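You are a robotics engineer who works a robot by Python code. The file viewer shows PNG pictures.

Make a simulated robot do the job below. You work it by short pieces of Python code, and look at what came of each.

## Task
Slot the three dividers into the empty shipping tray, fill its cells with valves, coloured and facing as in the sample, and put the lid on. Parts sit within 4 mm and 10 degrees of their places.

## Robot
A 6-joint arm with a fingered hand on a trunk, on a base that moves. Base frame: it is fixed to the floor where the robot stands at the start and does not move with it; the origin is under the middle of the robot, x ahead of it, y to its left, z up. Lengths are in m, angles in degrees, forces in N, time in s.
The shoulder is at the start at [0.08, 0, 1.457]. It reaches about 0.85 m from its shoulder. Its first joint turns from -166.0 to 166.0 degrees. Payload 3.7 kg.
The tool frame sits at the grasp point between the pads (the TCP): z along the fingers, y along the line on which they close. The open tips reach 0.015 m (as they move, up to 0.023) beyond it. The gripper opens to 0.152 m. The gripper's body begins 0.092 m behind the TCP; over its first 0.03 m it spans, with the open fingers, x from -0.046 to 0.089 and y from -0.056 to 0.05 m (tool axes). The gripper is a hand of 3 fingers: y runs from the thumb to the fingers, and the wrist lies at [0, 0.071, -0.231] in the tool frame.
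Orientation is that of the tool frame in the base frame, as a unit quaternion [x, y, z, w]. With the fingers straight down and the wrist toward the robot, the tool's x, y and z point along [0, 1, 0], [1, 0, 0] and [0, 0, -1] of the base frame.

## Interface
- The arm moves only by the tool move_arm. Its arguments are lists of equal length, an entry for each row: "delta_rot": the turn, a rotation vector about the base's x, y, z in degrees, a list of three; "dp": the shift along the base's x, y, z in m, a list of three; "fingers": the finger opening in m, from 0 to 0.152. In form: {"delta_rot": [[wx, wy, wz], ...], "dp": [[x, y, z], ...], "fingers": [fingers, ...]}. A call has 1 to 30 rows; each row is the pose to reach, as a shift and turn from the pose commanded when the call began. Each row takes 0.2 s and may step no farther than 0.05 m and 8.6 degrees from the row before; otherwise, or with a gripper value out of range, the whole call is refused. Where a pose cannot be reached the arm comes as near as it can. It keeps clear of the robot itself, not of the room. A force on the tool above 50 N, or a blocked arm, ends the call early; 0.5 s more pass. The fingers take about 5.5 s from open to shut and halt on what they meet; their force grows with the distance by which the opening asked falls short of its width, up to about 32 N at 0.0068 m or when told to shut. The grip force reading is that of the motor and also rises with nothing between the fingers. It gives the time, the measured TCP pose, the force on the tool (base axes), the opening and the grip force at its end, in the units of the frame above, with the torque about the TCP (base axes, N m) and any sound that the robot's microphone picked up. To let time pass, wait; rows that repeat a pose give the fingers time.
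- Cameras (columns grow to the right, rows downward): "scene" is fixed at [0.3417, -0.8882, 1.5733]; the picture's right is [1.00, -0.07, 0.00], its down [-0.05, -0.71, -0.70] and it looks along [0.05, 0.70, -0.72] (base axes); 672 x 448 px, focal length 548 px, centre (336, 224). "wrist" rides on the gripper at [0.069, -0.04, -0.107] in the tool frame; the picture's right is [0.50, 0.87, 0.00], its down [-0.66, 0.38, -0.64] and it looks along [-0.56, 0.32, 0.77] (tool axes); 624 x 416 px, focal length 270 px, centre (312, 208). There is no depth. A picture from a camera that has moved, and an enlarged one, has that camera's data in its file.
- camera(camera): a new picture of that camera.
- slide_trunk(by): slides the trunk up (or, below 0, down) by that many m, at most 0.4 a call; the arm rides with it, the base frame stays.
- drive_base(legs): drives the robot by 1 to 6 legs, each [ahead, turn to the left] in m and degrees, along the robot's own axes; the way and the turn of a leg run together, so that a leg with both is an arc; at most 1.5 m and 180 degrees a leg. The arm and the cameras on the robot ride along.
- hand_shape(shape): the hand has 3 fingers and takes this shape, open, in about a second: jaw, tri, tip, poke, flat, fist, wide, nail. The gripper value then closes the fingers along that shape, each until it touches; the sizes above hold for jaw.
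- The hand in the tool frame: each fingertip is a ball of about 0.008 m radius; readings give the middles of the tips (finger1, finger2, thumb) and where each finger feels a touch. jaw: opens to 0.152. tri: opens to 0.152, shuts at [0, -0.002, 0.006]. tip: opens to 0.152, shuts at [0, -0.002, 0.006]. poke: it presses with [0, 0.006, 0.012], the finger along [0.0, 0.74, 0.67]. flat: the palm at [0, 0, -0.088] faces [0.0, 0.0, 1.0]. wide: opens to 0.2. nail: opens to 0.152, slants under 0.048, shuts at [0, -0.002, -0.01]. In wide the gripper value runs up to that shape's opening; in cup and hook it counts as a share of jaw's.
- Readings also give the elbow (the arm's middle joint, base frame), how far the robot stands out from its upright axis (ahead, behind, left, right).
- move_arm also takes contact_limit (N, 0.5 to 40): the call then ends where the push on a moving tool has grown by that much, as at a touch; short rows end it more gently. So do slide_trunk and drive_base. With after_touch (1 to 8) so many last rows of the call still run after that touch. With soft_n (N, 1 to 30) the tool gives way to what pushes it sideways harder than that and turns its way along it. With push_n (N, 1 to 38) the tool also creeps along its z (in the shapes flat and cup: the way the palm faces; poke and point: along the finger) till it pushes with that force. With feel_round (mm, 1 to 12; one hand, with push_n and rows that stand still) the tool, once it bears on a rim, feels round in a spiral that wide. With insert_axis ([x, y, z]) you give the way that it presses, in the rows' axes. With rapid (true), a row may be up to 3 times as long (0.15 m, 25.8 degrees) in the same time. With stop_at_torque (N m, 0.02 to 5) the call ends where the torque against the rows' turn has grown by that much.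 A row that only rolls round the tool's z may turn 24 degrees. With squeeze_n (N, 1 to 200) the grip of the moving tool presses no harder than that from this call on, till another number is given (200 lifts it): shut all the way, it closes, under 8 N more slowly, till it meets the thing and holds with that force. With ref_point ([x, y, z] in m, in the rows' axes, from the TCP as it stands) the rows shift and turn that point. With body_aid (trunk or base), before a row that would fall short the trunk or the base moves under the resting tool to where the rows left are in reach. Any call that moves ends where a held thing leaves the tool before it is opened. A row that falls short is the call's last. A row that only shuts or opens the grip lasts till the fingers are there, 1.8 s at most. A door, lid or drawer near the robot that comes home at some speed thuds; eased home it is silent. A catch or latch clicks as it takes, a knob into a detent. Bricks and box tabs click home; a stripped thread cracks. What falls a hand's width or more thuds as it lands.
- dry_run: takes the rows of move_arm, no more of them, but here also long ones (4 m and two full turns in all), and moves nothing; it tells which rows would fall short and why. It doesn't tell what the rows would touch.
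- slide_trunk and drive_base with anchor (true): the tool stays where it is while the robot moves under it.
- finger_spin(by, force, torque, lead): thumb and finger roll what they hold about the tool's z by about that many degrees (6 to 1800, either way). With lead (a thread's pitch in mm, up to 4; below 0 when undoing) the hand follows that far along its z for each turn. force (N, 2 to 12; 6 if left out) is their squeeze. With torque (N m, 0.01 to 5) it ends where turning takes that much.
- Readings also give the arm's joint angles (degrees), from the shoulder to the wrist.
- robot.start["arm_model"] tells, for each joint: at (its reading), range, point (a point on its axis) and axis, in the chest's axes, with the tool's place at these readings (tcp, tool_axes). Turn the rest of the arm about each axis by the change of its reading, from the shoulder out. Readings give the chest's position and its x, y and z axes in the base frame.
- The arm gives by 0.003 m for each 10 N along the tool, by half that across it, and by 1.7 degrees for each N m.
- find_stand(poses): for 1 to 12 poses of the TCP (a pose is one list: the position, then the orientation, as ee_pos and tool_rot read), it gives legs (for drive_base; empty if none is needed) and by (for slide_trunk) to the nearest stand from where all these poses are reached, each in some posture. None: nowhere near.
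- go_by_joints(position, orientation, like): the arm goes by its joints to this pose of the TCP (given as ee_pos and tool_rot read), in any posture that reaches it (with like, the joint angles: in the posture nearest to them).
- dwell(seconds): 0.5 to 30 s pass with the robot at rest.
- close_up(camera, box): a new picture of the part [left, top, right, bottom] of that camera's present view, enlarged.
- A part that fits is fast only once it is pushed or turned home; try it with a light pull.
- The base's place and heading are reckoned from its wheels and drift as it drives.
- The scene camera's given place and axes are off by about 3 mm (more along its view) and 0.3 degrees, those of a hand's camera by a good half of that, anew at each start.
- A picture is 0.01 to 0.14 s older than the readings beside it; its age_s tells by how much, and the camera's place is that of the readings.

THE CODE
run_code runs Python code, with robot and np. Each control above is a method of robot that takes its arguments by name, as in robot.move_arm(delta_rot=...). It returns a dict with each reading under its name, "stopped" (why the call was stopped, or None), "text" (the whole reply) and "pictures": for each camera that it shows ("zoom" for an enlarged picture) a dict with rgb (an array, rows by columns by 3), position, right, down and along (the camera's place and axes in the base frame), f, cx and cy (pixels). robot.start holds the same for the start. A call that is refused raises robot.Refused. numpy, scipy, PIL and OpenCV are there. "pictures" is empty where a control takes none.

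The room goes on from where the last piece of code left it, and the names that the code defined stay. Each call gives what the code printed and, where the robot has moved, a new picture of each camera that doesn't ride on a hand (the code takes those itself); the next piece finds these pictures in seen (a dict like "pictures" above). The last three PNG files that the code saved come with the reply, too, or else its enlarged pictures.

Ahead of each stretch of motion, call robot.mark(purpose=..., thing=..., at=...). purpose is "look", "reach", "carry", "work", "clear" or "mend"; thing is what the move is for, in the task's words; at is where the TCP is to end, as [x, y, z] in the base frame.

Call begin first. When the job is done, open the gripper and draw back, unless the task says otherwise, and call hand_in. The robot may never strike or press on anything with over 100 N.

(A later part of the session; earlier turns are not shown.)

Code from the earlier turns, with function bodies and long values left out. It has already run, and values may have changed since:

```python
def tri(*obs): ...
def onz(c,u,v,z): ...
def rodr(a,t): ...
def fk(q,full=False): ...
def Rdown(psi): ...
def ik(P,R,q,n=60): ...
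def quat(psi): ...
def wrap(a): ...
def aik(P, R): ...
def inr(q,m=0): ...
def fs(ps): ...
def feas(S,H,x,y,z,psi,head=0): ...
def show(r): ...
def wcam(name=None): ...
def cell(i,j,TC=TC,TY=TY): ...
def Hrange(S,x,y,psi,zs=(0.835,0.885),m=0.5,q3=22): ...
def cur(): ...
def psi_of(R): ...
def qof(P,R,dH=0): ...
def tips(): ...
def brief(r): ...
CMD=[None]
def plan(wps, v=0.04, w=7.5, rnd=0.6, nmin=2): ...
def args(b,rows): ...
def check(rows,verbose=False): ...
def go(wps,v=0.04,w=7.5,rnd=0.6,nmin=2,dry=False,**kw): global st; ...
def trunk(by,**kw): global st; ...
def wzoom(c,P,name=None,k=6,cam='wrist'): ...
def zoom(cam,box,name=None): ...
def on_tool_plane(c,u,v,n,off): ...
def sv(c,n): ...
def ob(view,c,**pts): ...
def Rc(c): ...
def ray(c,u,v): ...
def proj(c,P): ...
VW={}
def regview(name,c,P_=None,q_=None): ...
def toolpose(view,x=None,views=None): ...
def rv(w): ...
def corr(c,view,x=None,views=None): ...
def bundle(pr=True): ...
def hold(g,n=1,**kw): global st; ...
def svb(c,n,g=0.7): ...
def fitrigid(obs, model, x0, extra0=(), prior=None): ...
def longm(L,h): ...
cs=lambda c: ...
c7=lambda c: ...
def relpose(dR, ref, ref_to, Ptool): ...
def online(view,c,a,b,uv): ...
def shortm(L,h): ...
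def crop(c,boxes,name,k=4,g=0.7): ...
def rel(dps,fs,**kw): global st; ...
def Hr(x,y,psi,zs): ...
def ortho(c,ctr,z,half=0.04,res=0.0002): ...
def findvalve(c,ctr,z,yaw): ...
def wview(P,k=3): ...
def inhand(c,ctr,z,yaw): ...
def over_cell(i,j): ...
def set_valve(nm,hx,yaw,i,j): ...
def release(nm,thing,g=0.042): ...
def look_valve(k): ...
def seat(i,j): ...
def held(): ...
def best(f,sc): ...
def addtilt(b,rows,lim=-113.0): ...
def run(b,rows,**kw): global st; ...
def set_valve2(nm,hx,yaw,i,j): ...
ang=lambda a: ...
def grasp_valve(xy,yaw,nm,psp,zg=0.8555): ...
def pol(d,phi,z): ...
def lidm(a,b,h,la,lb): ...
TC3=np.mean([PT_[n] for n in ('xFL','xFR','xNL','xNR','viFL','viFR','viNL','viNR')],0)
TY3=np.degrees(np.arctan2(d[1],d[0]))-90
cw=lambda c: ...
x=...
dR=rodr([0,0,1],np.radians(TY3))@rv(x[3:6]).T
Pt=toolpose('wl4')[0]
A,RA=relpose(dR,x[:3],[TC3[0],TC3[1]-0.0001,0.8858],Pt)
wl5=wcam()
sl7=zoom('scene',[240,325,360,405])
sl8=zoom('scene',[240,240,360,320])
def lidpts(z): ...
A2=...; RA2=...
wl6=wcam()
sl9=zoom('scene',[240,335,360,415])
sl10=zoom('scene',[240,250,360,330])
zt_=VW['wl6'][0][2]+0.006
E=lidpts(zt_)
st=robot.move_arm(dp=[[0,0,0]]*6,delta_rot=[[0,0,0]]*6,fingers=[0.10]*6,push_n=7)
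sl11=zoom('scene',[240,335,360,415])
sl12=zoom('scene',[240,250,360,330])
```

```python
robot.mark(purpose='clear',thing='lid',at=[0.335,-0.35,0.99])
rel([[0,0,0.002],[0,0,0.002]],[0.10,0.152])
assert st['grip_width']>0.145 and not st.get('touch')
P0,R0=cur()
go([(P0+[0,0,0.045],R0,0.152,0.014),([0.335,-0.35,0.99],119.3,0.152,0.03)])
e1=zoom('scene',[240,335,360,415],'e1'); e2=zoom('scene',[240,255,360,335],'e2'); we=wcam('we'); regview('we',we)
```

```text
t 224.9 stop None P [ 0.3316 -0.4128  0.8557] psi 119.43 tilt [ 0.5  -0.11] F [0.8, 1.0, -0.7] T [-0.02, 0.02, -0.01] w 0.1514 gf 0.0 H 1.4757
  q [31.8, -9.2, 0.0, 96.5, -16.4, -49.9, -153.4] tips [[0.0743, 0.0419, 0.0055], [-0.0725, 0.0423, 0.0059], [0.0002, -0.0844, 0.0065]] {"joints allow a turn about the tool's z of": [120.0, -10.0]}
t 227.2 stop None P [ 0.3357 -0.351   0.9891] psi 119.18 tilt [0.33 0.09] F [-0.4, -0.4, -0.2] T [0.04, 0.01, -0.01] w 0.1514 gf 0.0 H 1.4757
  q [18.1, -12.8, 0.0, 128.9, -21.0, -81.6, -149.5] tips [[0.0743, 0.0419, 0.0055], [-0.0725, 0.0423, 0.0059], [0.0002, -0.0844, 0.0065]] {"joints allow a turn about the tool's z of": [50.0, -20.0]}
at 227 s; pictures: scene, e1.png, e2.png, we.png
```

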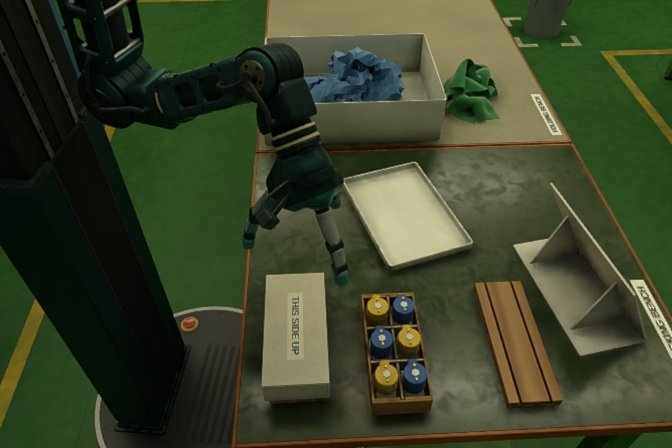

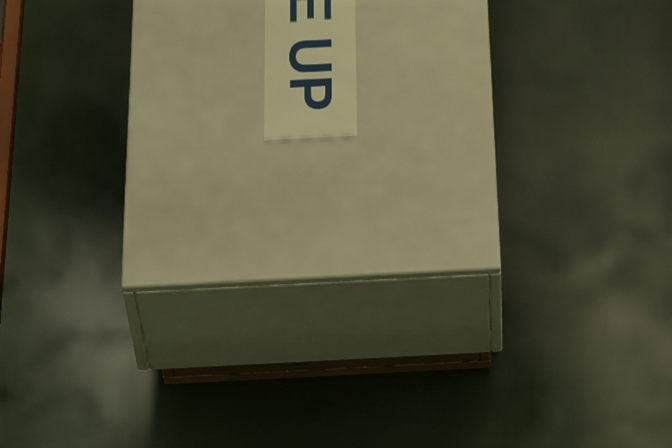

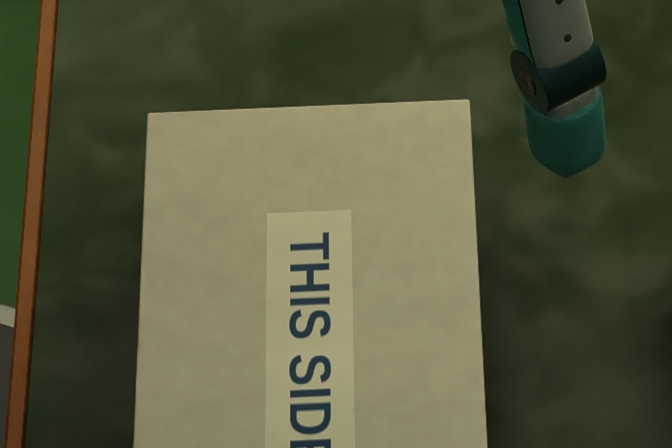

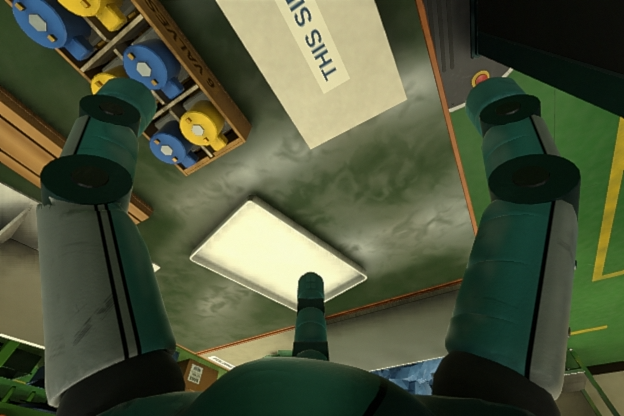

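```python
LD=x[6:].copy()
xf,XF=fitrigid([(cs(e1),'NL',(122,288)),(cs(e1),'NR',(501,268)),(cs(e1),'NLb',(138,370)),(cs(e1),'NRb',(502,351)),(cs(e1),'lNL',(264,140)),(cs(e1),'lNR',(357,135)),(cs(e2),'FL',(148,113)),(cs(e2),'FR',(469,99)),(cs(e2),'lFL',(267,213)),(cs(e2),'lFR',(351,209)),(corr(we,'we'),'FR',(310.5,149.5)),(corr(we,'we'),'FL',(407,99.5))],lidm,[0.31,-0.413,0.862,0,0,-0.015],LD,prior=lambda x:(x[6:]-LD)/0.0001)
print('lid off tray',(xf[:2]-TC3[:2]).round(4),'yaw',np.degrees(xf[5])-TY3,'tray foot now',onz(cs(e1),164,384,0.8012),onz(cs(e1),491,366,0.8012))
```

```text
fit [ 0.3096 -0.4127  0.8622] [-0.08 -0.03 -0.93] [0.0472 0.0991 0.0447 0.012  0.0602] res [-0.5 -1.1 -0.4 -0.5  0.4  0.3  0.2  0.3  0.3  0.4  0.3  0.8 -0.2 -0.5
  0.1 -0.5  0.1  0.3  0.3  0.5  0.6 -0.1  0.8 -0.3 -0.1  0.1 -0.1 -0.1
 -0.2]
lid off tray [-0.0011 -0.0001] yaw -0.033316617595100406 tray foot now [ 0.266  -0.5073  0.8012] [ 0.3525 -0.5084  0.8012]
at 227 s; pictures: none, as the robot has not moved
```

Request:
hand_in()

```text
Handed in.
```

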